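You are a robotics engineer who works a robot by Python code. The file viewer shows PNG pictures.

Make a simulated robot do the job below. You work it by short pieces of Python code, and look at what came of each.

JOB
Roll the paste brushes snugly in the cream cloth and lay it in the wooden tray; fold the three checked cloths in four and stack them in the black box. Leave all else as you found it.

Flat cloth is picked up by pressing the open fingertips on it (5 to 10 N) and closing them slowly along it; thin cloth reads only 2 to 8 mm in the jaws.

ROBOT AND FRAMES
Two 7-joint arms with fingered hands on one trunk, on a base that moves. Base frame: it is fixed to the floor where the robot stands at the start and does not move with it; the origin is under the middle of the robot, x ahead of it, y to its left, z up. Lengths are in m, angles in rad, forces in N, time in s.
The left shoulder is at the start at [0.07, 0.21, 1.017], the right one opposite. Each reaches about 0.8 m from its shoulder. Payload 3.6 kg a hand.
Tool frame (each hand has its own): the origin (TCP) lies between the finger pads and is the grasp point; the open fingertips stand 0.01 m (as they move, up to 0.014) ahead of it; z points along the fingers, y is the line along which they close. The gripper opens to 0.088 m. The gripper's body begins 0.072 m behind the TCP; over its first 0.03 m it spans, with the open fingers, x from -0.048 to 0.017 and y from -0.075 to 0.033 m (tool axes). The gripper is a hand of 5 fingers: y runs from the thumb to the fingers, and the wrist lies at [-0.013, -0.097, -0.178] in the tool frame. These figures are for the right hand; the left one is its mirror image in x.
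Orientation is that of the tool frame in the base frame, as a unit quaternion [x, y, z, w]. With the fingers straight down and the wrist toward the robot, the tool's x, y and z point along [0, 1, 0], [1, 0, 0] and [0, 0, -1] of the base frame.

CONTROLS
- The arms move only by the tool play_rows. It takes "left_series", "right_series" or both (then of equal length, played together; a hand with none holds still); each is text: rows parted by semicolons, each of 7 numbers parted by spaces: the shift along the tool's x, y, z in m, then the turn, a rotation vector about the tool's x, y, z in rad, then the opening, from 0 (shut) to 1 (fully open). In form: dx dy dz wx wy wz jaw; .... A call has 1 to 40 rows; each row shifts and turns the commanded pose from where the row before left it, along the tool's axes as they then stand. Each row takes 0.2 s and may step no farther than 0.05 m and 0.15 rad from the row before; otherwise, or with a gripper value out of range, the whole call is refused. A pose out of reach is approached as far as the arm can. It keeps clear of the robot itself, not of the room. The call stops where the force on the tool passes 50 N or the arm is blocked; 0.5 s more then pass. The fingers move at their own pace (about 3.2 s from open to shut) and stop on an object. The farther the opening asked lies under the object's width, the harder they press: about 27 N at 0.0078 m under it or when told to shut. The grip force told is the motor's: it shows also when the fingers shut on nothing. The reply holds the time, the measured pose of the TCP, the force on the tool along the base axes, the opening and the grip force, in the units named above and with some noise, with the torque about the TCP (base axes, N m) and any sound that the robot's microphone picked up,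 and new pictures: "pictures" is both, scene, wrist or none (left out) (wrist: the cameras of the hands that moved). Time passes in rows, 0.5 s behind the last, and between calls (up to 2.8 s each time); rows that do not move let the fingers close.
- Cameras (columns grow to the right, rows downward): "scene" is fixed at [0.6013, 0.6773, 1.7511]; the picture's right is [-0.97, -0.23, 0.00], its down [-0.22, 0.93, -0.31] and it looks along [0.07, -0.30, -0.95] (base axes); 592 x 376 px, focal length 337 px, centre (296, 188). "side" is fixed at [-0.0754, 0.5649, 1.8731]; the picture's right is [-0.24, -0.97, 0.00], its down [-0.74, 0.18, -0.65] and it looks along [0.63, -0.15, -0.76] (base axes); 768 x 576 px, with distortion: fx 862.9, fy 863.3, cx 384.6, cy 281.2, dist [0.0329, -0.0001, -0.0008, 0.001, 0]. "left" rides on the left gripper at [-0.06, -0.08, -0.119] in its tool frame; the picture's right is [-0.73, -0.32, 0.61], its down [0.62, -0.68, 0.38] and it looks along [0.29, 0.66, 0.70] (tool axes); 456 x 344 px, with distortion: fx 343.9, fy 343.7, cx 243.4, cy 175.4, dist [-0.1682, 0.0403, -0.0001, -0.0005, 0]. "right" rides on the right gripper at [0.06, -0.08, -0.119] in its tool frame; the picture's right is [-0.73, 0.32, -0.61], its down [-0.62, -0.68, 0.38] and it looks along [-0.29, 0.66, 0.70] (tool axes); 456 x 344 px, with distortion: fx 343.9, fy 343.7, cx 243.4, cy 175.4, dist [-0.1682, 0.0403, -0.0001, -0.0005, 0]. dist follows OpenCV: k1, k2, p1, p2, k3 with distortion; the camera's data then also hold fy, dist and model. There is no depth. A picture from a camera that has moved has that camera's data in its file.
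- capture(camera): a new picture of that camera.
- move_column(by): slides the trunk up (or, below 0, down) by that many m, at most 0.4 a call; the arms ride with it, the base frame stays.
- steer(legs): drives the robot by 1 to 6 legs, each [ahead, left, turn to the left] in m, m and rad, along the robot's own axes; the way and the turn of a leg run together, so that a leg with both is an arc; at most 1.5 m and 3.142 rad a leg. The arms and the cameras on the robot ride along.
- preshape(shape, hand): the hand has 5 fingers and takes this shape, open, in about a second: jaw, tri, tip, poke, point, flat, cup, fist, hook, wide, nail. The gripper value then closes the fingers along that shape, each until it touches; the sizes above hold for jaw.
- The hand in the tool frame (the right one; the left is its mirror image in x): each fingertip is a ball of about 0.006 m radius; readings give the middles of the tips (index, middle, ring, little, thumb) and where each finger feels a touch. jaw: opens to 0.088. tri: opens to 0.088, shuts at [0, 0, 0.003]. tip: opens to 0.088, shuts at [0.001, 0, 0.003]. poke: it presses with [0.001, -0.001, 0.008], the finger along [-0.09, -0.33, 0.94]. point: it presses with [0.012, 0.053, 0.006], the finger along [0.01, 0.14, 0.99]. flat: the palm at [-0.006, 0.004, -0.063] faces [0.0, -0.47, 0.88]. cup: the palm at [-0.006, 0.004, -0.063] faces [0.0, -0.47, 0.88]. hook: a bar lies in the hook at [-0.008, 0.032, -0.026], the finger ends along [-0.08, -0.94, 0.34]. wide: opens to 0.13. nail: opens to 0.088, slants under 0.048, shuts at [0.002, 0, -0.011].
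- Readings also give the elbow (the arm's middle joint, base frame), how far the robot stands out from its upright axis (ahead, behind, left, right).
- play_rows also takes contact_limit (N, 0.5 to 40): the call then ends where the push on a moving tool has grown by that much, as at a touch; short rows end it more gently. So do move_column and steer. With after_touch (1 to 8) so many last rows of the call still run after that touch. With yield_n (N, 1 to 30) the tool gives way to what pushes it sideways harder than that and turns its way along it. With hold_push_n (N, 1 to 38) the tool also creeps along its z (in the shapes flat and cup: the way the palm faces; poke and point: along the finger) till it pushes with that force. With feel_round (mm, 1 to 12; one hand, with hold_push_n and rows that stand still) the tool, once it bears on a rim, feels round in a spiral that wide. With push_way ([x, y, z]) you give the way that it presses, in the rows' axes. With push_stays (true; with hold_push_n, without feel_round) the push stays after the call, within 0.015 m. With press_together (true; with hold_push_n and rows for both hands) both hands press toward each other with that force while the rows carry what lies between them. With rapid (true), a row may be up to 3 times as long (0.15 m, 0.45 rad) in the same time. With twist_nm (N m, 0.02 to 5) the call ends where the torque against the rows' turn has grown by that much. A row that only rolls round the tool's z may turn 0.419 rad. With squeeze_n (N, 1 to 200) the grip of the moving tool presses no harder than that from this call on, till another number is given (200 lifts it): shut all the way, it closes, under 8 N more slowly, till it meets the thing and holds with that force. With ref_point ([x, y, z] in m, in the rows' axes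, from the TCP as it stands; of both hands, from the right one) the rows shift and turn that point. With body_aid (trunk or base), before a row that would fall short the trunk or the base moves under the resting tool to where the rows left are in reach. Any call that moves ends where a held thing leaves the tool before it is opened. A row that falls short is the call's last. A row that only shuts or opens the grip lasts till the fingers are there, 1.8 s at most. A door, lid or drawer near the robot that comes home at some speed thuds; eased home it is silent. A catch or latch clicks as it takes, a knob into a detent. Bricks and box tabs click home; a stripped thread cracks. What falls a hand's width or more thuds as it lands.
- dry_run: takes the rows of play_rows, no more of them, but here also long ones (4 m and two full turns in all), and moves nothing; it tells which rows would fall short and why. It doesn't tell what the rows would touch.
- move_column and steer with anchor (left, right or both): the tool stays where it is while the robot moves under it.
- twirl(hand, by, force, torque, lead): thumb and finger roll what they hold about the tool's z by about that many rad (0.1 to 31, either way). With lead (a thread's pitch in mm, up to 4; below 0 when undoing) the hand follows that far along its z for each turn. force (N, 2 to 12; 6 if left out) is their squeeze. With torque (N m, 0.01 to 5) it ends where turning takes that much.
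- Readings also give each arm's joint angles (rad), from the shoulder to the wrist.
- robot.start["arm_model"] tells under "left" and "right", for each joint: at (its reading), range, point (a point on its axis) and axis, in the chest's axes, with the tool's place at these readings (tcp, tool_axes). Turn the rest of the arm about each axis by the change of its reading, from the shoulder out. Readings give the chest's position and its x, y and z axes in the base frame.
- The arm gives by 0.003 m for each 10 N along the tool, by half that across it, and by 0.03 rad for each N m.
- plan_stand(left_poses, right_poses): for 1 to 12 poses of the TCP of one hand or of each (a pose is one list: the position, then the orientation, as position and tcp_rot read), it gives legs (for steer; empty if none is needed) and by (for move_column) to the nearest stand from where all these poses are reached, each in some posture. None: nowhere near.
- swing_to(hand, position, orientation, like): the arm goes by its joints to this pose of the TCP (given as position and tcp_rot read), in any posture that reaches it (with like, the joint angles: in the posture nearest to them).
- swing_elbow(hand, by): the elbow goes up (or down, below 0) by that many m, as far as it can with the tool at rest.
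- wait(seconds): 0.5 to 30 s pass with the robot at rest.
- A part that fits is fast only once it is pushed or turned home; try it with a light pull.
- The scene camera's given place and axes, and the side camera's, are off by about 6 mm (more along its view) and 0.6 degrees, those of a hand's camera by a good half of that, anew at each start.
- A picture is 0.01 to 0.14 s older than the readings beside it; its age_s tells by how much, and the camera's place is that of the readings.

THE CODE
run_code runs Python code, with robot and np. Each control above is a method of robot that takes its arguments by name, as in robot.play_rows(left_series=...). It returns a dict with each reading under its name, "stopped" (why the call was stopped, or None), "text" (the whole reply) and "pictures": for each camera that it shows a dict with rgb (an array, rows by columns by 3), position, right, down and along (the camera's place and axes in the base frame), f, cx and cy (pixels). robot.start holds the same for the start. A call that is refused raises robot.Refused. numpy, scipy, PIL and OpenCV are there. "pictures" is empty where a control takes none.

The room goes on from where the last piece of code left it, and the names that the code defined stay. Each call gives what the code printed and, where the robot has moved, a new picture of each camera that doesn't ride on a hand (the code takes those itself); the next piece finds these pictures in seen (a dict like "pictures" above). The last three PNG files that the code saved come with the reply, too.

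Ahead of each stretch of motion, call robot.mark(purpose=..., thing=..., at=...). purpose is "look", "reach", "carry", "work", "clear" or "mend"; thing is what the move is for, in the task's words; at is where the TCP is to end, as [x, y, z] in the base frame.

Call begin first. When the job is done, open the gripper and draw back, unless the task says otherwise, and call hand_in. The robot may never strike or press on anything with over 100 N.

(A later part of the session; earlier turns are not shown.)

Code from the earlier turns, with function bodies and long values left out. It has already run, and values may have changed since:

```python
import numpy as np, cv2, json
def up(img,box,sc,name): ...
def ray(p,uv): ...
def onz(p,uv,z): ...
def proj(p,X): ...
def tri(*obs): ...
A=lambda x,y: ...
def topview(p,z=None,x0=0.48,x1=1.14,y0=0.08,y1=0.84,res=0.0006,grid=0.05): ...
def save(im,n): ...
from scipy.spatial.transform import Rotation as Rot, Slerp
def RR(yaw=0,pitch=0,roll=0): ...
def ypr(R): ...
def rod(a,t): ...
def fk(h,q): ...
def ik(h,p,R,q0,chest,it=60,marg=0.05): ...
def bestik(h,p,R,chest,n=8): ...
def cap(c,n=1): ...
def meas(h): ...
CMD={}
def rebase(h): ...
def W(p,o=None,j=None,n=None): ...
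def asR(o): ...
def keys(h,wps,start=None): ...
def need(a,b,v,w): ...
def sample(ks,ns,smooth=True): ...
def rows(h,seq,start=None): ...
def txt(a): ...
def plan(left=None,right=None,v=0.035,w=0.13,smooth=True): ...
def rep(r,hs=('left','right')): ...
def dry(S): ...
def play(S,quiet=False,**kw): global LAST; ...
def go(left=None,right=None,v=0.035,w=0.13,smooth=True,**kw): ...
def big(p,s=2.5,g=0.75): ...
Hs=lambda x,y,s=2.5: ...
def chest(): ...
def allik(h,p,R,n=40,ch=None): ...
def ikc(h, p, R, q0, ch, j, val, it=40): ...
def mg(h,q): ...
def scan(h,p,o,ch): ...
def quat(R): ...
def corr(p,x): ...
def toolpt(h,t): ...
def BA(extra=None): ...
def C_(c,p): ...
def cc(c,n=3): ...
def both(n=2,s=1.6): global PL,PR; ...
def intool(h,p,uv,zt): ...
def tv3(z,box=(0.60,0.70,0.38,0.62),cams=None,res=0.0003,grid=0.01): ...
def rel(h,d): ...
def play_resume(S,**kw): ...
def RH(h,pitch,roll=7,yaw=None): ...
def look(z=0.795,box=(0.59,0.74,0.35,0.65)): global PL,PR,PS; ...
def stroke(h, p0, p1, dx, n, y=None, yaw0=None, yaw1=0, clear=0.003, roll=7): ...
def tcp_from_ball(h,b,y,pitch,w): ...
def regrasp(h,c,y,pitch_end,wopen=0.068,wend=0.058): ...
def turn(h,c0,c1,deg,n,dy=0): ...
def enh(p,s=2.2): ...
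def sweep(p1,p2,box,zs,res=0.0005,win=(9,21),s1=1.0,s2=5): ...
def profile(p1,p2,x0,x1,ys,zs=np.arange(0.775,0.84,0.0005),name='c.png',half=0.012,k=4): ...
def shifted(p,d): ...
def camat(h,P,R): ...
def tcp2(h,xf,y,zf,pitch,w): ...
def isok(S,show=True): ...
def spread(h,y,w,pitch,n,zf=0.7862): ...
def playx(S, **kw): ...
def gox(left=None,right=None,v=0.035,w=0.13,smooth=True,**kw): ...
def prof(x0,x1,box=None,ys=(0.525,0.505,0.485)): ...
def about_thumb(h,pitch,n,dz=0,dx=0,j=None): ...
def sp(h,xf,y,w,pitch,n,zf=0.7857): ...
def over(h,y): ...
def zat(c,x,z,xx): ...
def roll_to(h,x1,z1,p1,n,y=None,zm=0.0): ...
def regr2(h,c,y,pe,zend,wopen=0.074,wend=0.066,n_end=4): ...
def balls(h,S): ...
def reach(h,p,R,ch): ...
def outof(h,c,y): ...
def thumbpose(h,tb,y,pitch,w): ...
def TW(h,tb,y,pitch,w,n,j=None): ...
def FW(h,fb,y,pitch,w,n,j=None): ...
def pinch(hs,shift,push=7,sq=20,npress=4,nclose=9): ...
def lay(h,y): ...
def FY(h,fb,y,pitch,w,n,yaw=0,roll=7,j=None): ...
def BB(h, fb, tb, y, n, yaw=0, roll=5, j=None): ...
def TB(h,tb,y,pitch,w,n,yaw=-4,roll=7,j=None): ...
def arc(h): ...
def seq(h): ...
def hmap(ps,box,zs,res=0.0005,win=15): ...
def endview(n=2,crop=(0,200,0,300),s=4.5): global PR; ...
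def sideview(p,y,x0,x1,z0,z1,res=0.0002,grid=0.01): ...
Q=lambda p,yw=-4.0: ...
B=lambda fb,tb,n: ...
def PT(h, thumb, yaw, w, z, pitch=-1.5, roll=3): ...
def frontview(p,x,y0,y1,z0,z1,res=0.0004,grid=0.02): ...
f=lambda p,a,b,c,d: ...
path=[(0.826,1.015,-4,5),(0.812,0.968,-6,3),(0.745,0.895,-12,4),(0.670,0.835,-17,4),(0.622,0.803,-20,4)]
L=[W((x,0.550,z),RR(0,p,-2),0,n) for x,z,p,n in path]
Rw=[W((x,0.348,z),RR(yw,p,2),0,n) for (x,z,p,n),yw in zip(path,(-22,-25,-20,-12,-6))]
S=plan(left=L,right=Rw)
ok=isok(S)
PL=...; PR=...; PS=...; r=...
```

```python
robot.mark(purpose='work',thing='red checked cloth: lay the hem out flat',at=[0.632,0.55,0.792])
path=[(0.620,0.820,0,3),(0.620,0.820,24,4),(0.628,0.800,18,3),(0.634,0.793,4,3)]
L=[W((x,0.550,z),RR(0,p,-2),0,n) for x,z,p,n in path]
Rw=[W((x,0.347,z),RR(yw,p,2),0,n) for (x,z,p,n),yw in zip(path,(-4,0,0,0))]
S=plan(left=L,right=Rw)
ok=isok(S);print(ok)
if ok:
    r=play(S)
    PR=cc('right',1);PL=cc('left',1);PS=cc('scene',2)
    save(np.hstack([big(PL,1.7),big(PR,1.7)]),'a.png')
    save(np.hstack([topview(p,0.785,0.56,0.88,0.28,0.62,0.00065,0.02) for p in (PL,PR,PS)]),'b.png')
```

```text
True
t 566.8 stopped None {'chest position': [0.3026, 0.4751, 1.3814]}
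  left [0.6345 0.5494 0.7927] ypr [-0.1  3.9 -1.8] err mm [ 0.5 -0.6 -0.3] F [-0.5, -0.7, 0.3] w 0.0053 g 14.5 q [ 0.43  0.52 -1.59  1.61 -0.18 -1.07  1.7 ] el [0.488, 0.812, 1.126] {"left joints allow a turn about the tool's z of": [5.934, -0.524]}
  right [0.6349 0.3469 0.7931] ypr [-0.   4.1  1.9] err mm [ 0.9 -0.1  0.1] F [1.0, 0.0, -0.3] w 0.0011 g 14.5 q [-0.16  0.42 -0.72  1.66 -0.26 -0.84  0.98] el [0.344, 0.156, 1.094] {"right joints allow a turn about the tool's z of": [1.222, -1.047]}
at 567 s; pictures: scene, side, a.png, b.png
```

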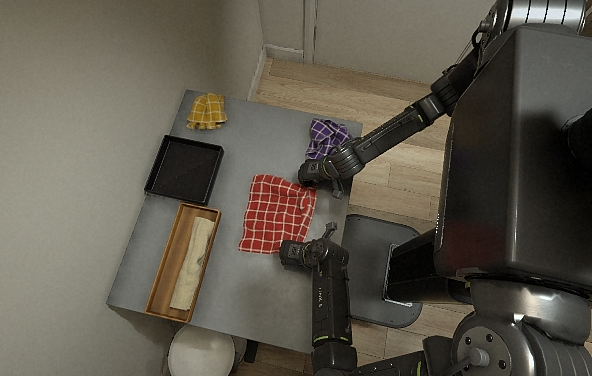

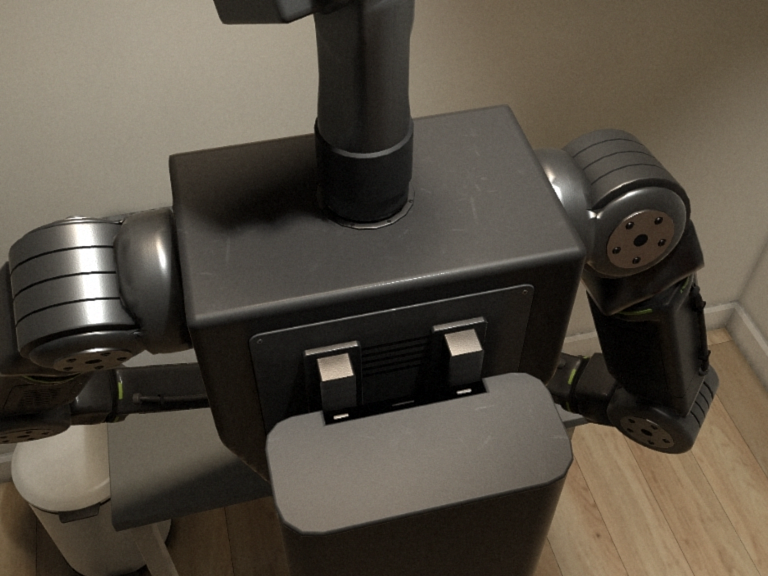

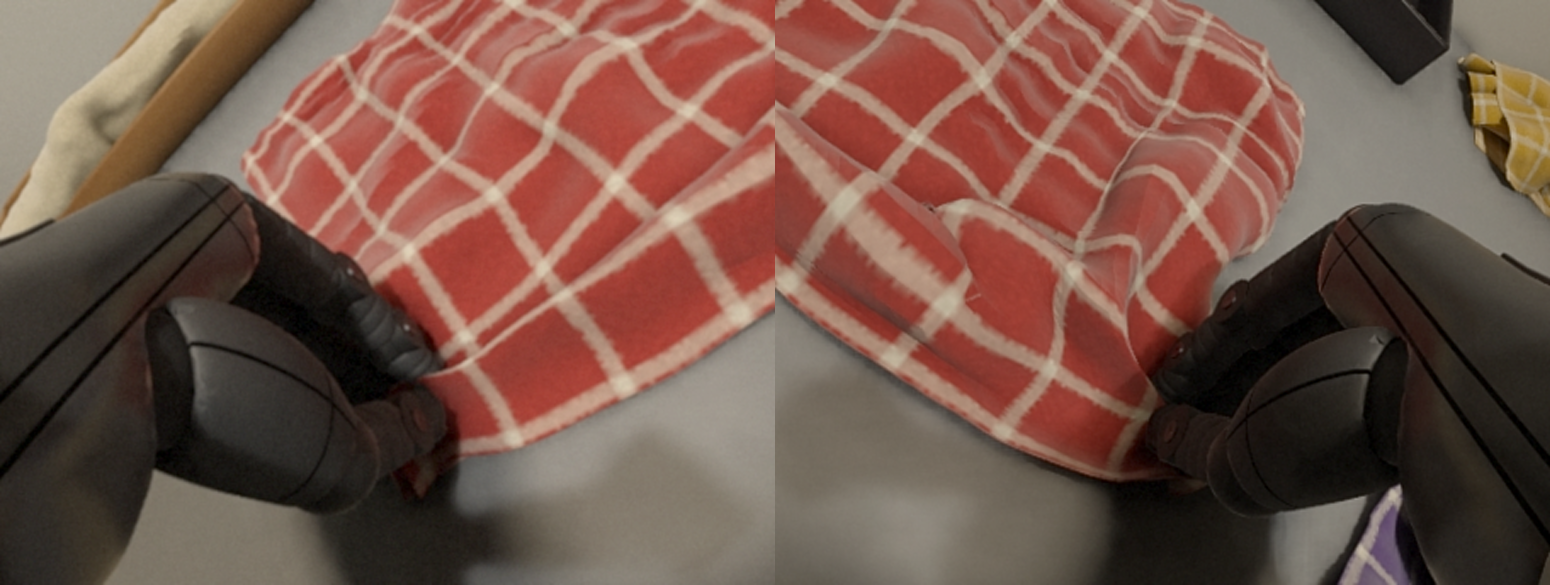

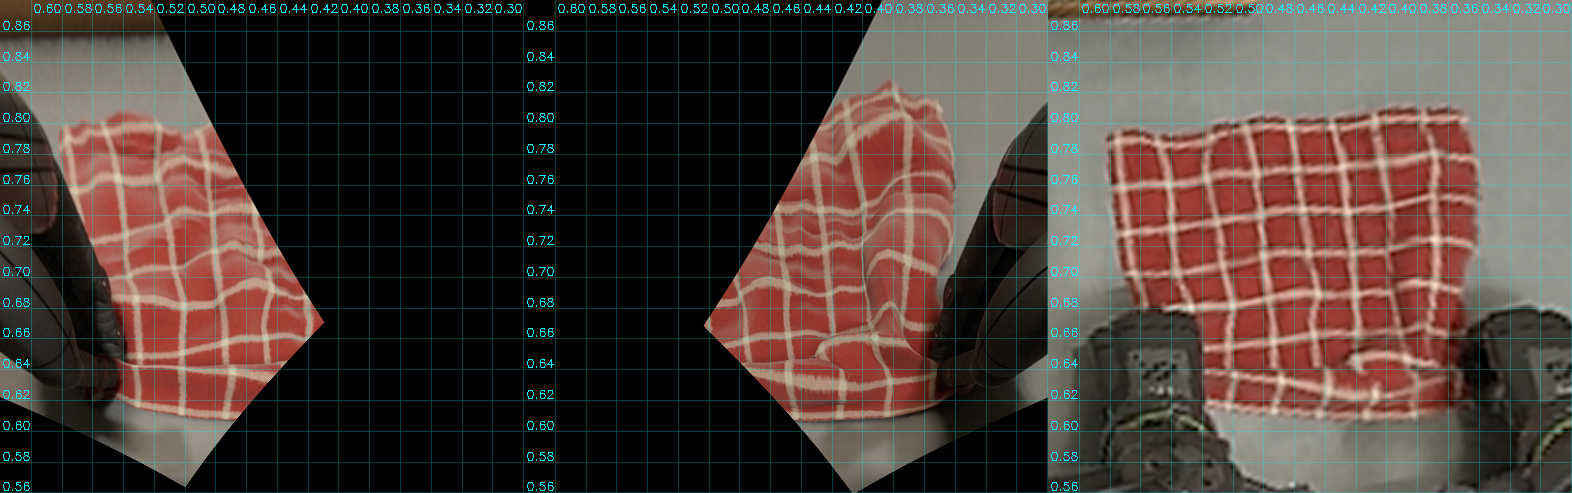

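```python
robot.mark(purpose='clear',thing='red checked cloth, laid out',at=[0.64,0.55,0.86])
def unp(h,y0,y1):
    return [W((0.632,y0,0.7893),RH(h,-1.5,3,0),0,2),W((0.614,y1,0.7893),RH(h,-1.5,3,0),0.034/0.088,7),W((0.614,y1,0.805),RH(h,-1.5,3,0),0.036/0.088,2),W((0.620,y1,0.865),RH(h,-1.5,2,0),0.040/0.088,3)]
S=plan(left=unp('left',0.550,0.556),right=unp('right',0.346,0.338))
ok=isok(S);print(ok)
if ok:
    r=playx(S)
    PR=cc('right',1);PL=cc('left',1);PS=cc('scene',2)
    save(np.hstack([big(PL,1.7),big(PR,1.7)]),'a.png')
    save(np.hstack([topview(p,0.785,0.54,0.86,0.28,0.62,0.00065,0.02) for p in (PL,PR,PS)]),'b.png')
```

```text
True
t 570.1 stopped None {'chest position': [0.3021, 0.475, 1.3813]}
  left [0.6196 0.5557 0.8645] ypr [-0.1 -1.6 -1.9] err mm [-0.4 -0.3 -0.5] F [0.5, 0.2, -1.1] w 0.0399 g 0.0 q [ 0.42  0.65 -1.6   1.93 -0.28 -1.28  1.69] el [0.48, 0.8461, 1.142] {"left joints allow a turn about the tool's z of": [5.236, -0.175]}
  right [0.62   0.3369 0.8646] ypr [-0.  -1.5  2.1] err mm [ 0.  -1.1 -0.4] F [0.9, -0.3, -0.7] w 0.0397 g 0.1 q [-0.3   0.53 -0.67  1.98 -0.33 -0.95  1.  ] el [0.311, 0.124, 1.113] {"right joints allow a turn about the tool's z of": [1.047, -1.396]}
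at 570 s; pictures: scene, side, a.png, b.png
```

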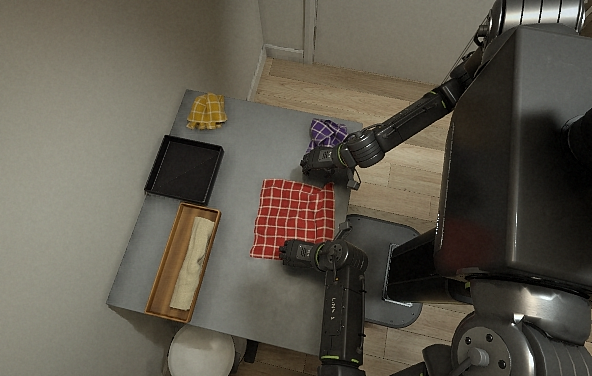

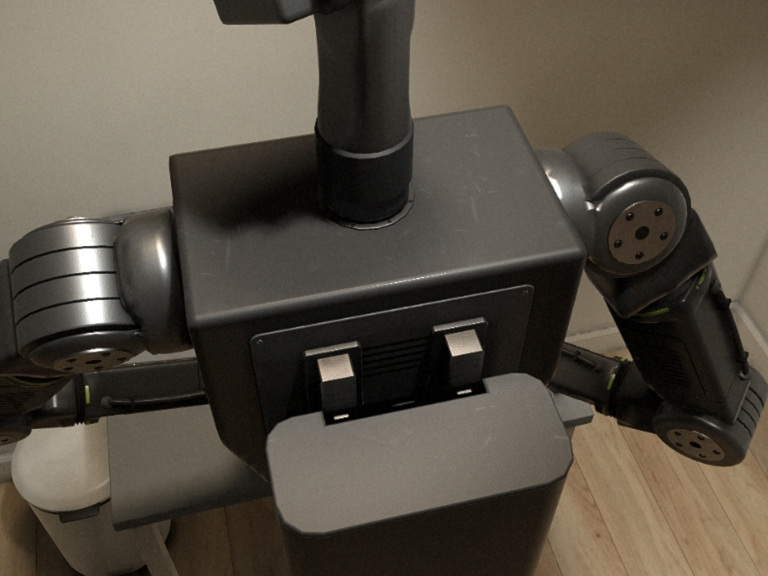

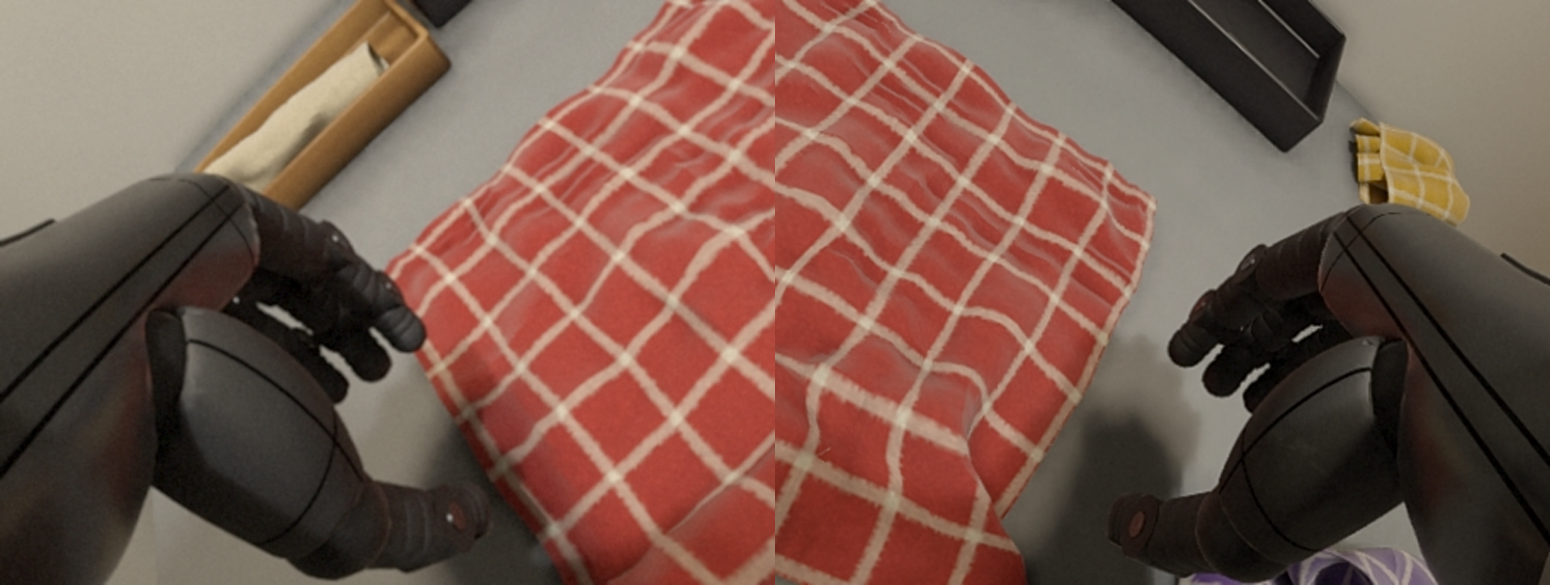

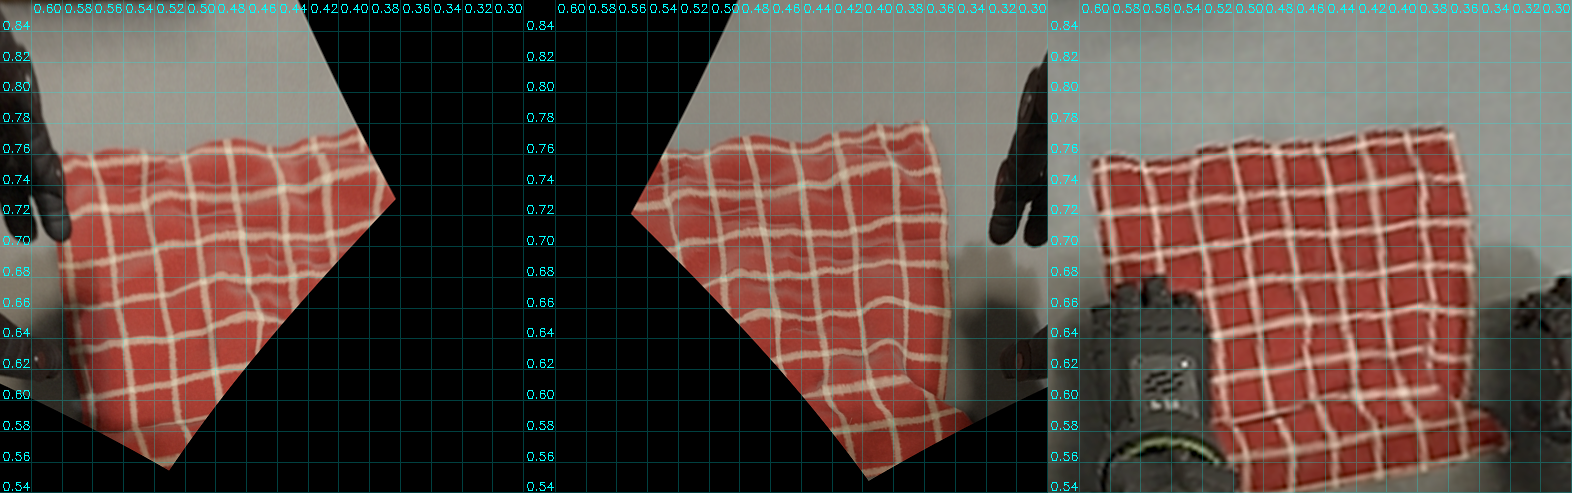

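```python
robot.mark(purpose='reach',thing='red checked cloth, middle line',at=[0.640,0.531,0.791])
pl=np.array([0.640,0.531]);pr=np.array([0.659,0.381]);yw=7
def dn(h,p,w=0.040): return [W(np.r_[p,0.820],RH(h,-1.5,4,yw),w/0.088,4),W(np.r_[p,0.7925],RH(h,-1.5,4,yw),w/0.088,3)]
S=plan(left=dn('left',pl),right=dn('right',pr))
ok=isok(S);print(ok)
if ok:
    r=play(S)
    PR0=cc('right',1);PL0=cc('left',1)
    r=pinch(['left','right'],{'left':0,'right':0},push=7,sq=14,npress=4,nclose=9)
    PR=cc('right',1);PL=cc('left',1);PS=cc('scene',2)
    save(np.vstack([np.hstack([big(PL0,1.5),big(PR0,1.5)]),np.hstack([big(PL,1.5),big(PR,1.5)])]),'a.png')
    save(np.hstack([topview(p,0.785,0.52,0.84,0.28,0.62,0.00065,0.02) for p in (PL,PR,PS)]),'b.png')
```

```text
True
t 572.1 stopped None {'chest position': [0.3026, 0.475, 1.3814]}
  left [0.6408 0.5312 0.7918] ypr [ 7.2 -1.5 -3.9] err mm [ 0.8  0.2 -0.7] F [0.2, 0.0, -0.2] w 0.0401 g 0.1 q [ 0.36  0.44 -1.55  1.55 -0.34 -1.15  1.84] el [0.475, 0.79, 1.111] {"left joints allow a turn about the tool's z of": [6.109, -0.873]}
  right [0.6591 0.3806 0.7924] ypr [ 7.2 -1.5  3.9] err mm [ 0.1 -0.4 -0.1] F [0.8, -0.6, 0.2] w 0.0397 g 0.0 q [-0.1   0.39 -0.77  1.58 -0.3  -0.7   0.96] el [0.362, 0.167, 1.089] {"right joints allow a turn about the tool's z of": [1.047, -5.76]}
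t 577.7 stopped None {'chest position': [0.3009, 0.475, 1.3815]}
  left [0.6409 0.5299 0.7888] ypr [ 7.3 -1.7 -4. ] err mm [0. 0. 0.] F [0.7, 0.1, 6.8] w 0.0065 g 13.8 q [ 0.35  0.44 -1.54  1.53 -0.35 -1.13  1.85] el [0.474, 0.787, 1.109] {'left_mean force': [0.76, 0.01, 6.07], "left joints allow a turn about the tool's z of": [6.109, -0.873]}
  right [0.6602 0.3811 0.7889] ypr [ 7.3 -1.8  3.9] err mm [0. 0. 0.] F [0.8, -0.3, 8.1] w 0.0095 g 14.0 q [-0.09  0.38 -0.77  1.55 -0.31 -0.69  0.96] el [0.363, 0.17, 1.088] {'right_mean force': [1.49, -0.24, 6.27], "right joints allow a turn about the tool's z of": [1.047, -5.76]}
at 578 s; pictures: scene, side, a.png, b.png
```

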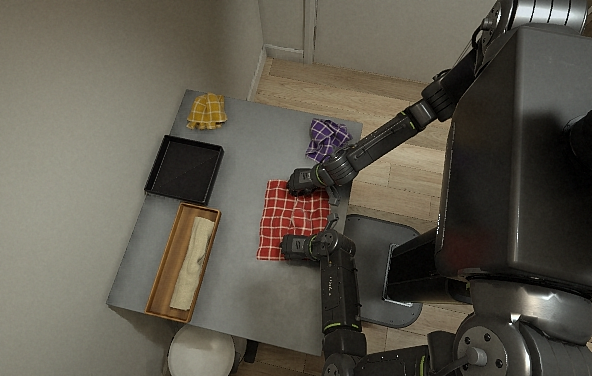

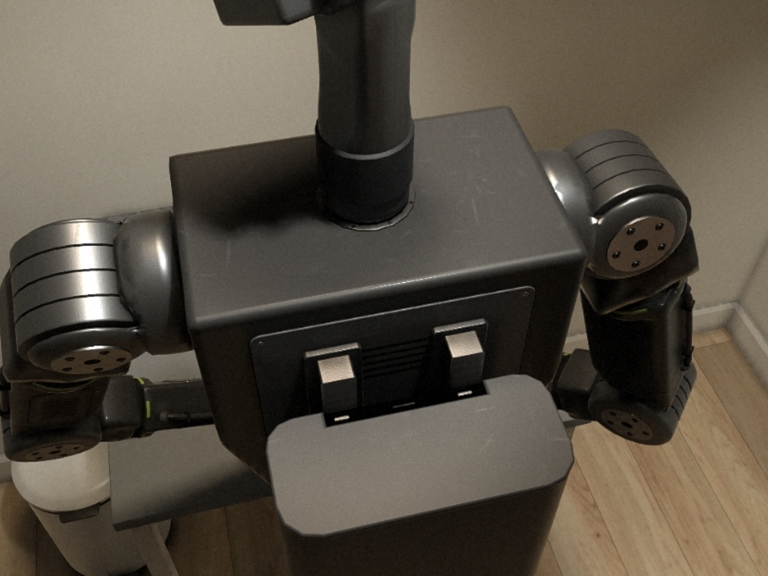

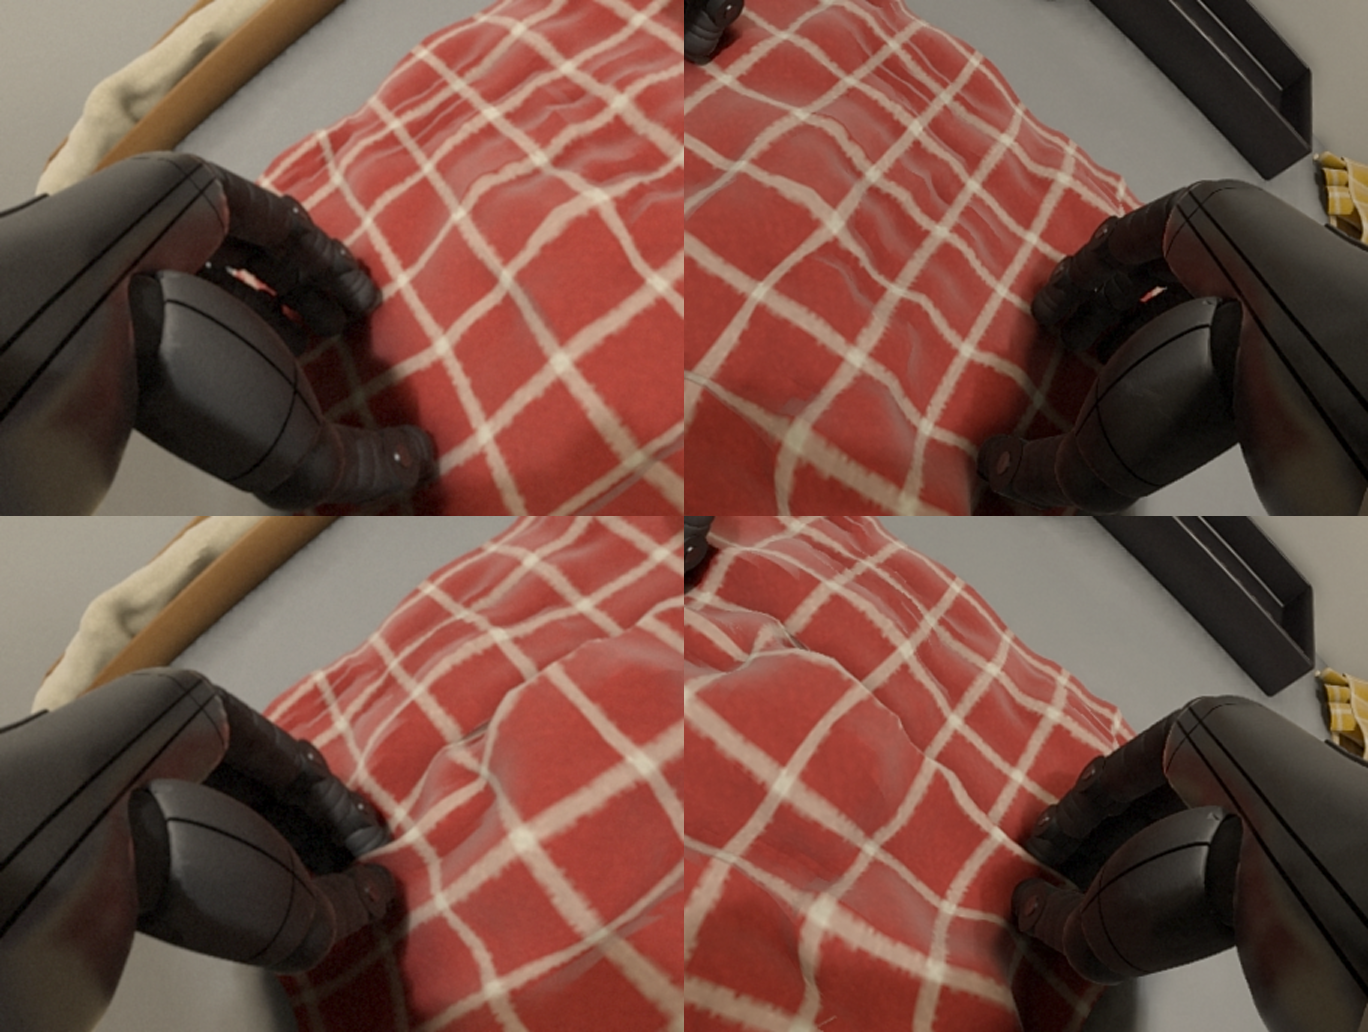

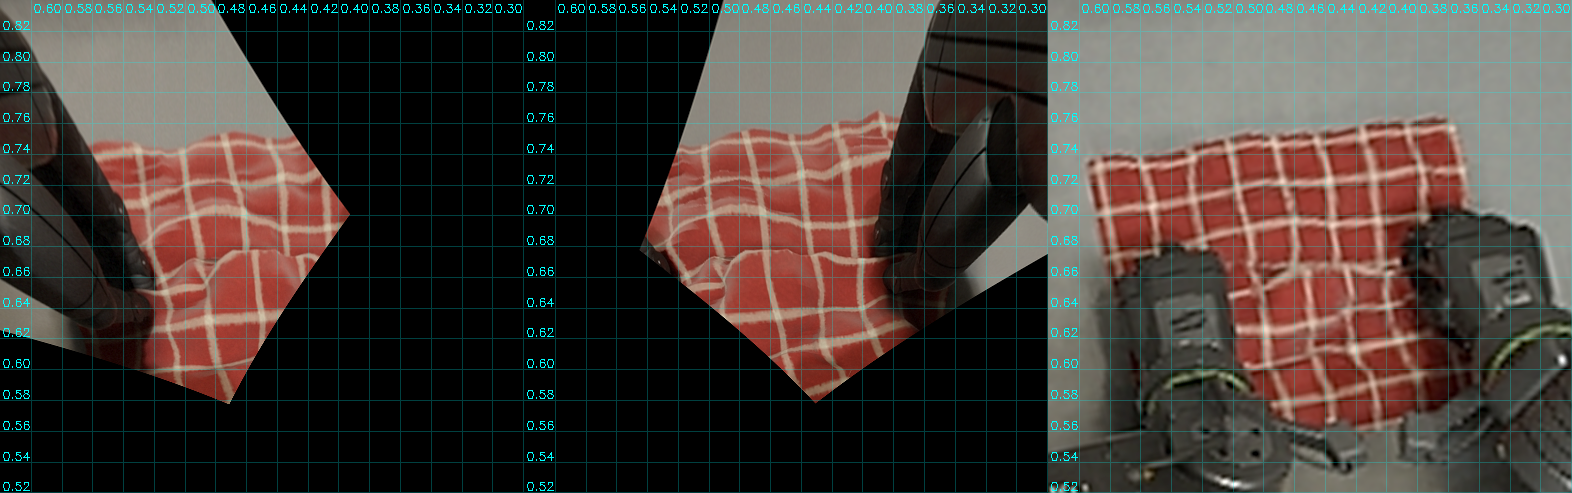

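```python
robot.mark(purpose='work',thing='red checked cloth: first fold',at=[0.81,0.51,0.905])
Pl,Rl=CMD['left'];Pr,Rr=CMD['right']
S=plan(left=[W(Pl+[0,0.001,0.025],Rl,0,3),W((0.655,0.531,0.885),RH('left',-2,4,5),0,4),W((0.73,0.520,0.918),RH('left',-3,4,2),0,4),W((0.805,0.508,0.908),RH('left',-4,4,0),0,5)],
       right=[W(Pr+[0,-0.001,0.025],Rr,0,3),W((0.670,0.376,0.885),RH('right',-2,4,5),0,4),W((0.735,0.364,0.918),RH('right',-3,4,2),0,4),W((0.805,0.352,0.908),RH('right',-4,4,0),0,5)])
ok=isok(S);print(ok)
if ok:
    r=play(S)
    PR=cc('right',1);PL=cc('left',1);PS=cc('scene',2)
    save(np.hstack([big(PL,1.7),big(PR,1.7)]),'a.png')
    save(np.hstack([frontview(p,0.80,0.27,0.58,0.75,0.95,0.0006) for p in (PL,PR)]+[cv2.resize(big(PS,3)[400:800,550:1050],None,fx=334/400,fy=334/400)]),'b.png')
```

```text
True
t 581.7 stopped None {'chest position': [0.3038, 0.475, 1.3812]}
  left [0.8047 0.5083 0.9052] ypr [-0.2 -4.1 -4.1] err mm [-0.3  0.3 -2.8] F [0.2, -0.3, -0.2] w 0.0065 g 14.2 q [ 0.7   0.42 -1.41  1.55  0.05 -1.08  1.44] el [0.563, 0.782, 1.16] {"left joints allow a turn about the tool's z of": [1.222, -0.524]}
  right [0.8049 0.3511 0.9047] ypr [-0.2 -3.8  4.1] err mm [-0.1 -0.9 -3.3] F [0.1, -0.3, -0.1] w 0.0065 g 13.7 q [ 0.21  0.39 -0.66  1.64  0.01 -0.98  0.79] el [0.4521, 0.164, 1.102] {"right joints allow a turn about the tool's z of": [0.873, -2.618]}
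at 583 s; pictures: scene, side, a.png, b.png
```

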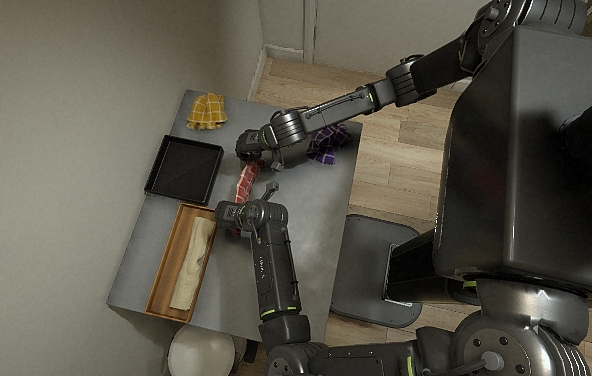

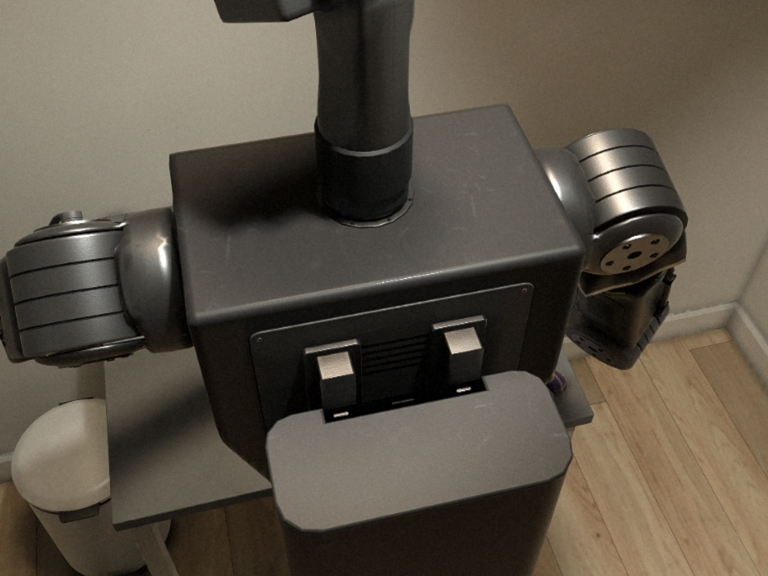

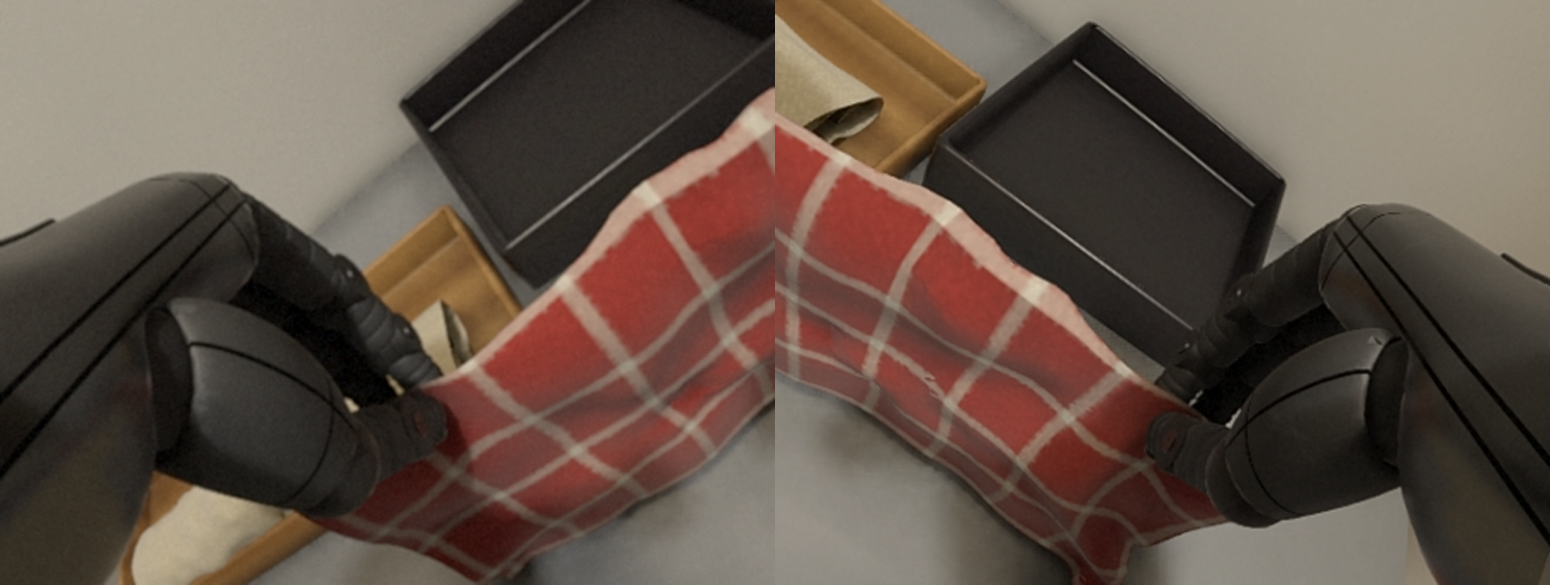

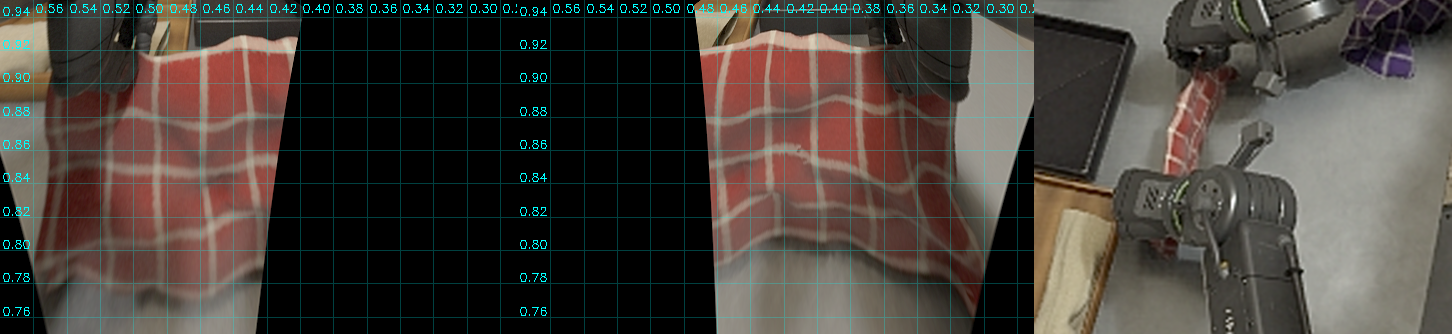

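```python
rebase('left');rebase('right')
robot.mark(purpose='work',thing='red checked cloth: lay the first fold down',at=[0.665,0.508,0.803])
path=[(0.785,0.890,-7,3),(0.755,0.872,-13,3),(0.705,0.830,-24,4),(0.668,0.803,-31,4)]
S=plan(left=[W((x,0.508,z),RH('left',p,4,0),0,n) for x,z,p,n in path],right=[W((x,0.352,z),RH('right',p,4,0),0,n) for x,z,p,n in path])
ok=isok(S);print(ok)
if ok:
    r=play(S)
    PR=cc('right',1);PL=cc('left',1);PS=cc('scene',2)
    save(np.hstack([big(PL,1.7),big(PR,1.7)]),'a.png')
    save(np.hstack([topview(p,0.787,0.62,0.84,0.28,0.60,0.0006,0.02) for p in (PL,PR,PS)]),'b.png')
```

```text
True
t 586.4 stopped None {'chest position': [0.302, 0.4749, 1.3817]}
  left [0.6674 0.5079 0.8025] ypr [  0.1 -30.8  -3.5] err mm [-0.6 -0.1 -0.5] F [3.6, 0.4, -1.9] w 0.0065 g 13.7 q [ 0.28  0.32 -1.61  1.27 -1.02 -1.21  2.15] el [0.453, 0.753, 1.092] {"left joints allow a turn about the tool's z of": [2.269, -1.396]}
  right [0.6679 0.3514 0.8022] ypr [ -0.5 -31.    4.2] err mm [-0.1 -0.6 -0.8] F [0.6, -1.9, 1.2] w 0.0061 g 14.5 q [-0.3   0.27 -0.59  1.38 -1.76 -0.52  2.14] el [0.305, 0.199, 1.088] {"right joints allow a turn about the tool's z of": [1.047, -4.712]}
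at 586 s; pictures: scene, side, a.png, b.png
```

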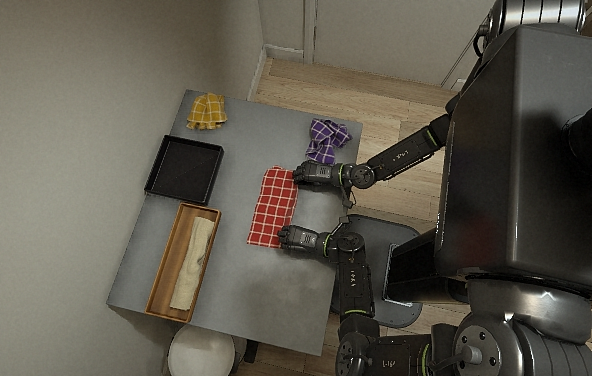

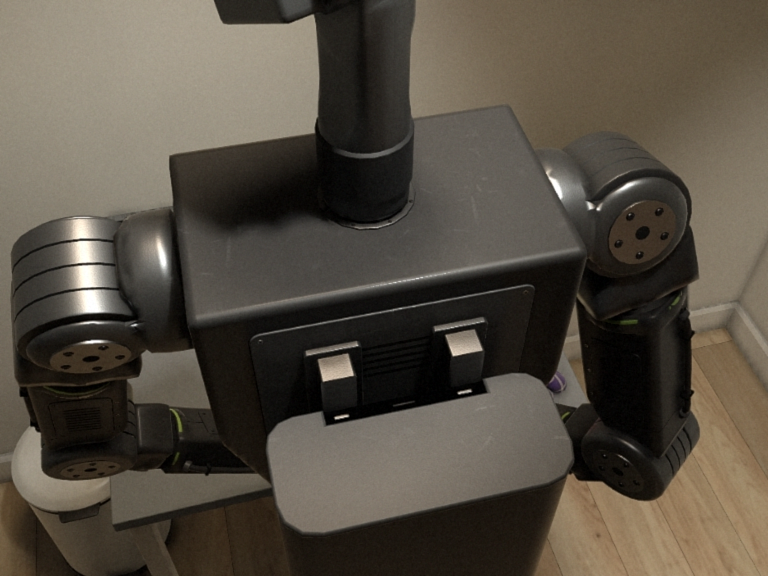

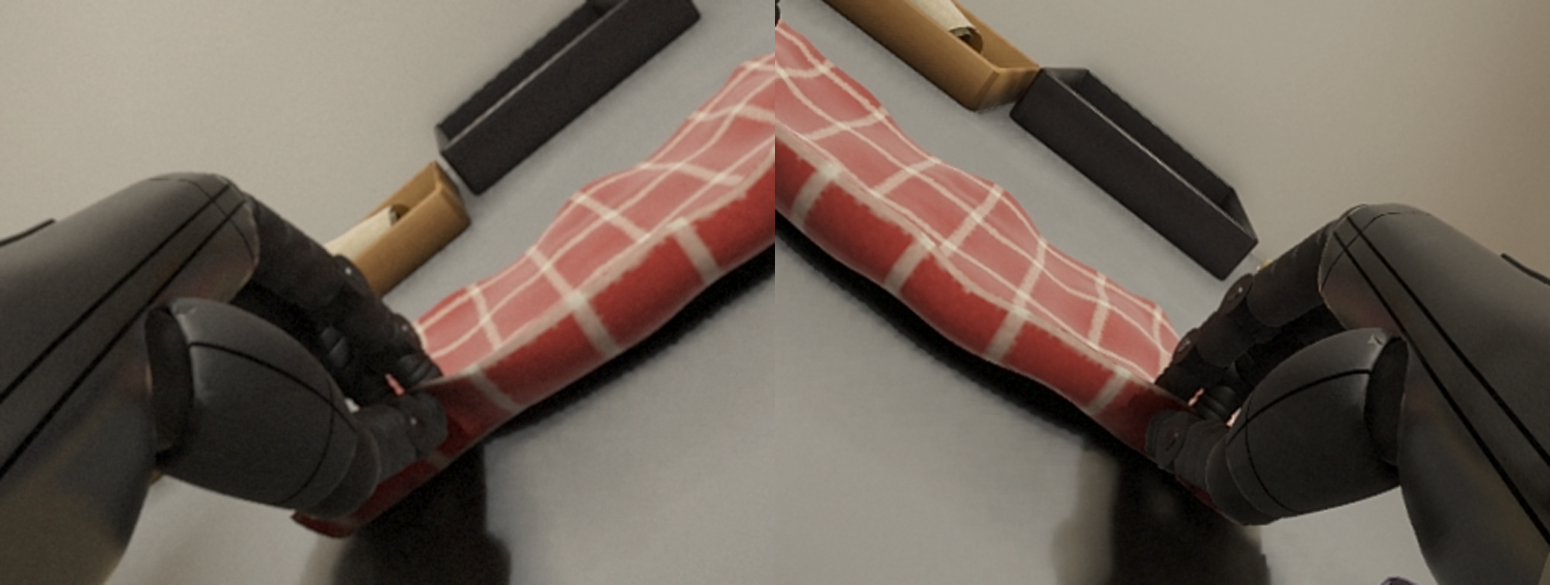

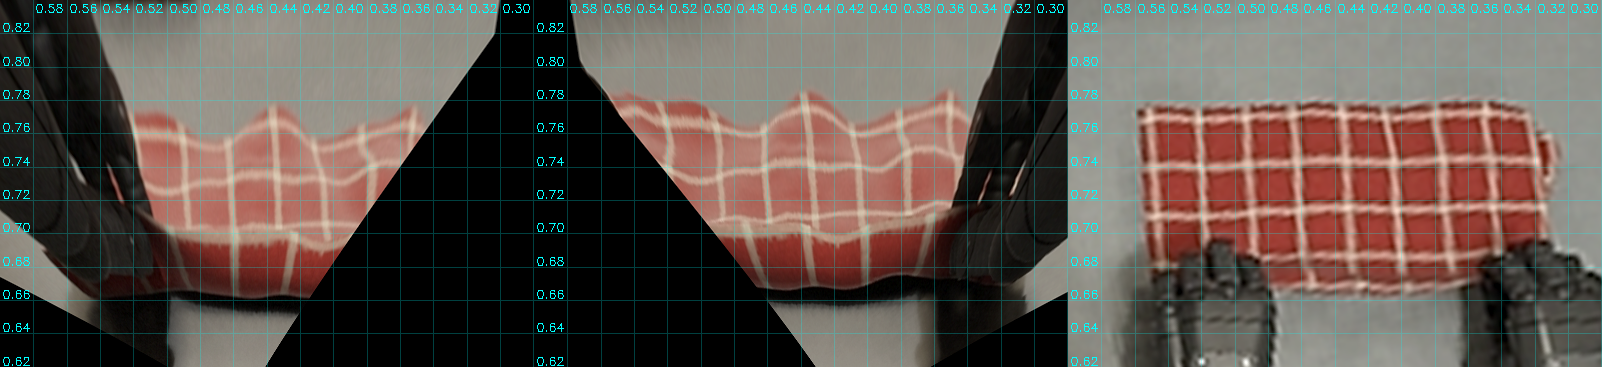

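```python
robot.mark(purpose='clear',thing='red checked cloth, folded in half',at=[0.715,0.435,0.85])
def rel(h):
    P,R=CMD[h];return [W(P+[-0.004,0,-0.002],R,0.016/0.088,3),W(P+[-0.024,0,0.003],R,0.026/0.088,3)]
L=rel('left')+[W((0.630,0.540,0.850),RR(-5,-18,-3),0.036/0.088,4),W((0.640,0.620,0.885),RR(-20,-8,0),0.036/0.088,4),W((0.660,0.660,0.890),RR(-30,-4,0),0.036/0.088,5)]
Rw=rel('right')+[W((0.635,0.355,0.850),RR(12,-18,3),0.040/0.088,4),W((0.680,0.390,0.868),RR(48,-6,2),0.048/0.088,4),W((0.708,0.425,0.850),RR(85,-1.5,2),0.050/0.088,5)]
S=plan(left=L,right=Rw)
ok=isok(S);print(ok)
if ok:
    r=playx(S)
    PR=cc('right',1);PL=cc('left',1);PS=cc('scene',2)
    save(np.hstack([big(PL,1.7),big(PR,1.7)]),'a.png')
    save(np.hstack([topview(p,0.787,0.60,0.82,0.28,0.60,0.0006,0.02) for p in (PL,PR,PS)]),'b.png')
```

```text
True
Traceback (most recent call last):
  File "code182", line 9, in <module>
    r=playx(S)
  File "code66", line 6, in playx
    r=play(S,quiet=True,**kw)
  File "code7", line 50, in play
    r=robot.play_rows(**{h+'_series':txt(x) for h,x in A_.items()},**kw);LAST=r
Refused: row 11 steps farther than a row can; nothing moved
at 586 s; pictures: scene, side
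```

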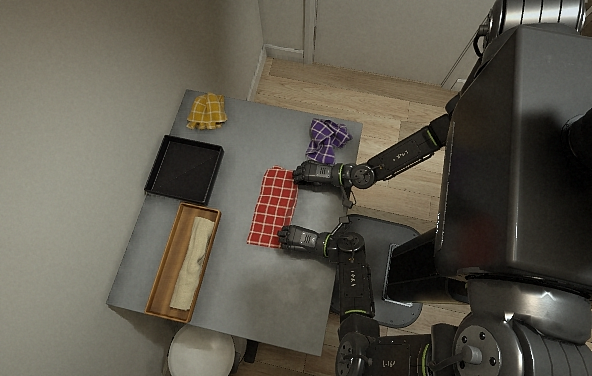

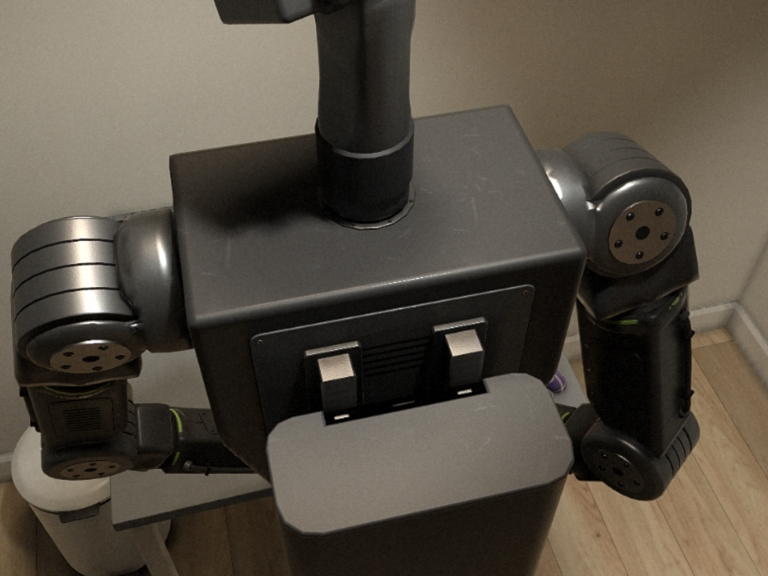

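```python
def plan(left=None,right=None,v=0.035,w=0.13,smooth=True):
    H={h:x for h,x in(('left',left),('right',right)) if x is not None};K={h:keys(h,x) for h,x in H.items()}
    same=len({len(x) for x in H.values()})==1
    def mn(a,b): return int(max(np.ceil(np.linalg.norm(a[0]-b[0])/0.038),np.ceil(Rot.from_matrix(a[1].T@b[1]).magnitude()/0.145),1))
    NS={h:[max(x[i]['n'],mn(K[h][i],K[h][i+1])) if x[i]['n'] else need(K[h][i],K[h][i+1],v,w) for i in range(len(x))] for h,x in H.items()}
    if same:
        m=np.max(list(NS.values()),0);NS={h:m for h in H}
    S={h:sample(K[h],NS[h],smooth) for h in H};n=max(len(s) for s in S.values())
    for h in S:S[h]+= [S[h][-1]]*(n-len(S[h]))
    return S
S=plan(left=L,right=Rw)
ok=isok(S);print(ok)
if ok:
    r=playx(S)
    PR=cc('right',1);PL=cc('left',1);PS=cc('scene',2)
    save(np.hstack([big(PL,1.7),big(PR,1.7)]),'a.png')
    save(np.hstack([topview(p,0.787,0.60,0.82,0.28,0.60,0.0006,0.02) for p in (PL,PR,PS)]),'b.png')
```

```text
True
t 591.2 stopped None {'chest position': [0.3038, 0.4756, 1.3817]}
  left [0.6589 0.6598 0.8908] ypr [-30.   -3.8   0.1] err mm [-1.1 -0.2  0.8] F [0.1, -0.7, -0.6] w 0.0367 g 0.0 q [ 0.58  1.06 -1.61  1.98 -0.17 -0.6   1.29] el [0.469, 0.938, 1.235] {"left joints allow a turn about the tool's z of": [4.887, -1.047]}
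  right [0.7081 0.4244 0.8498] ypr [84.9 -1.2  1.8] err mm [ 0.1 -0.6 -0.2] F [0.9, 0.0, 0.2] w 0.0502 g 0.1 q [ 1.31  0.28 -2.54  1.38  0.68  0.19  0.61] el [0.652, 0.194, 1.281] {"right joints allow a turn about the tool's z of": [1.92, 0.0]}
at 591 s; pictures: scene, side, a.png, b.png
```

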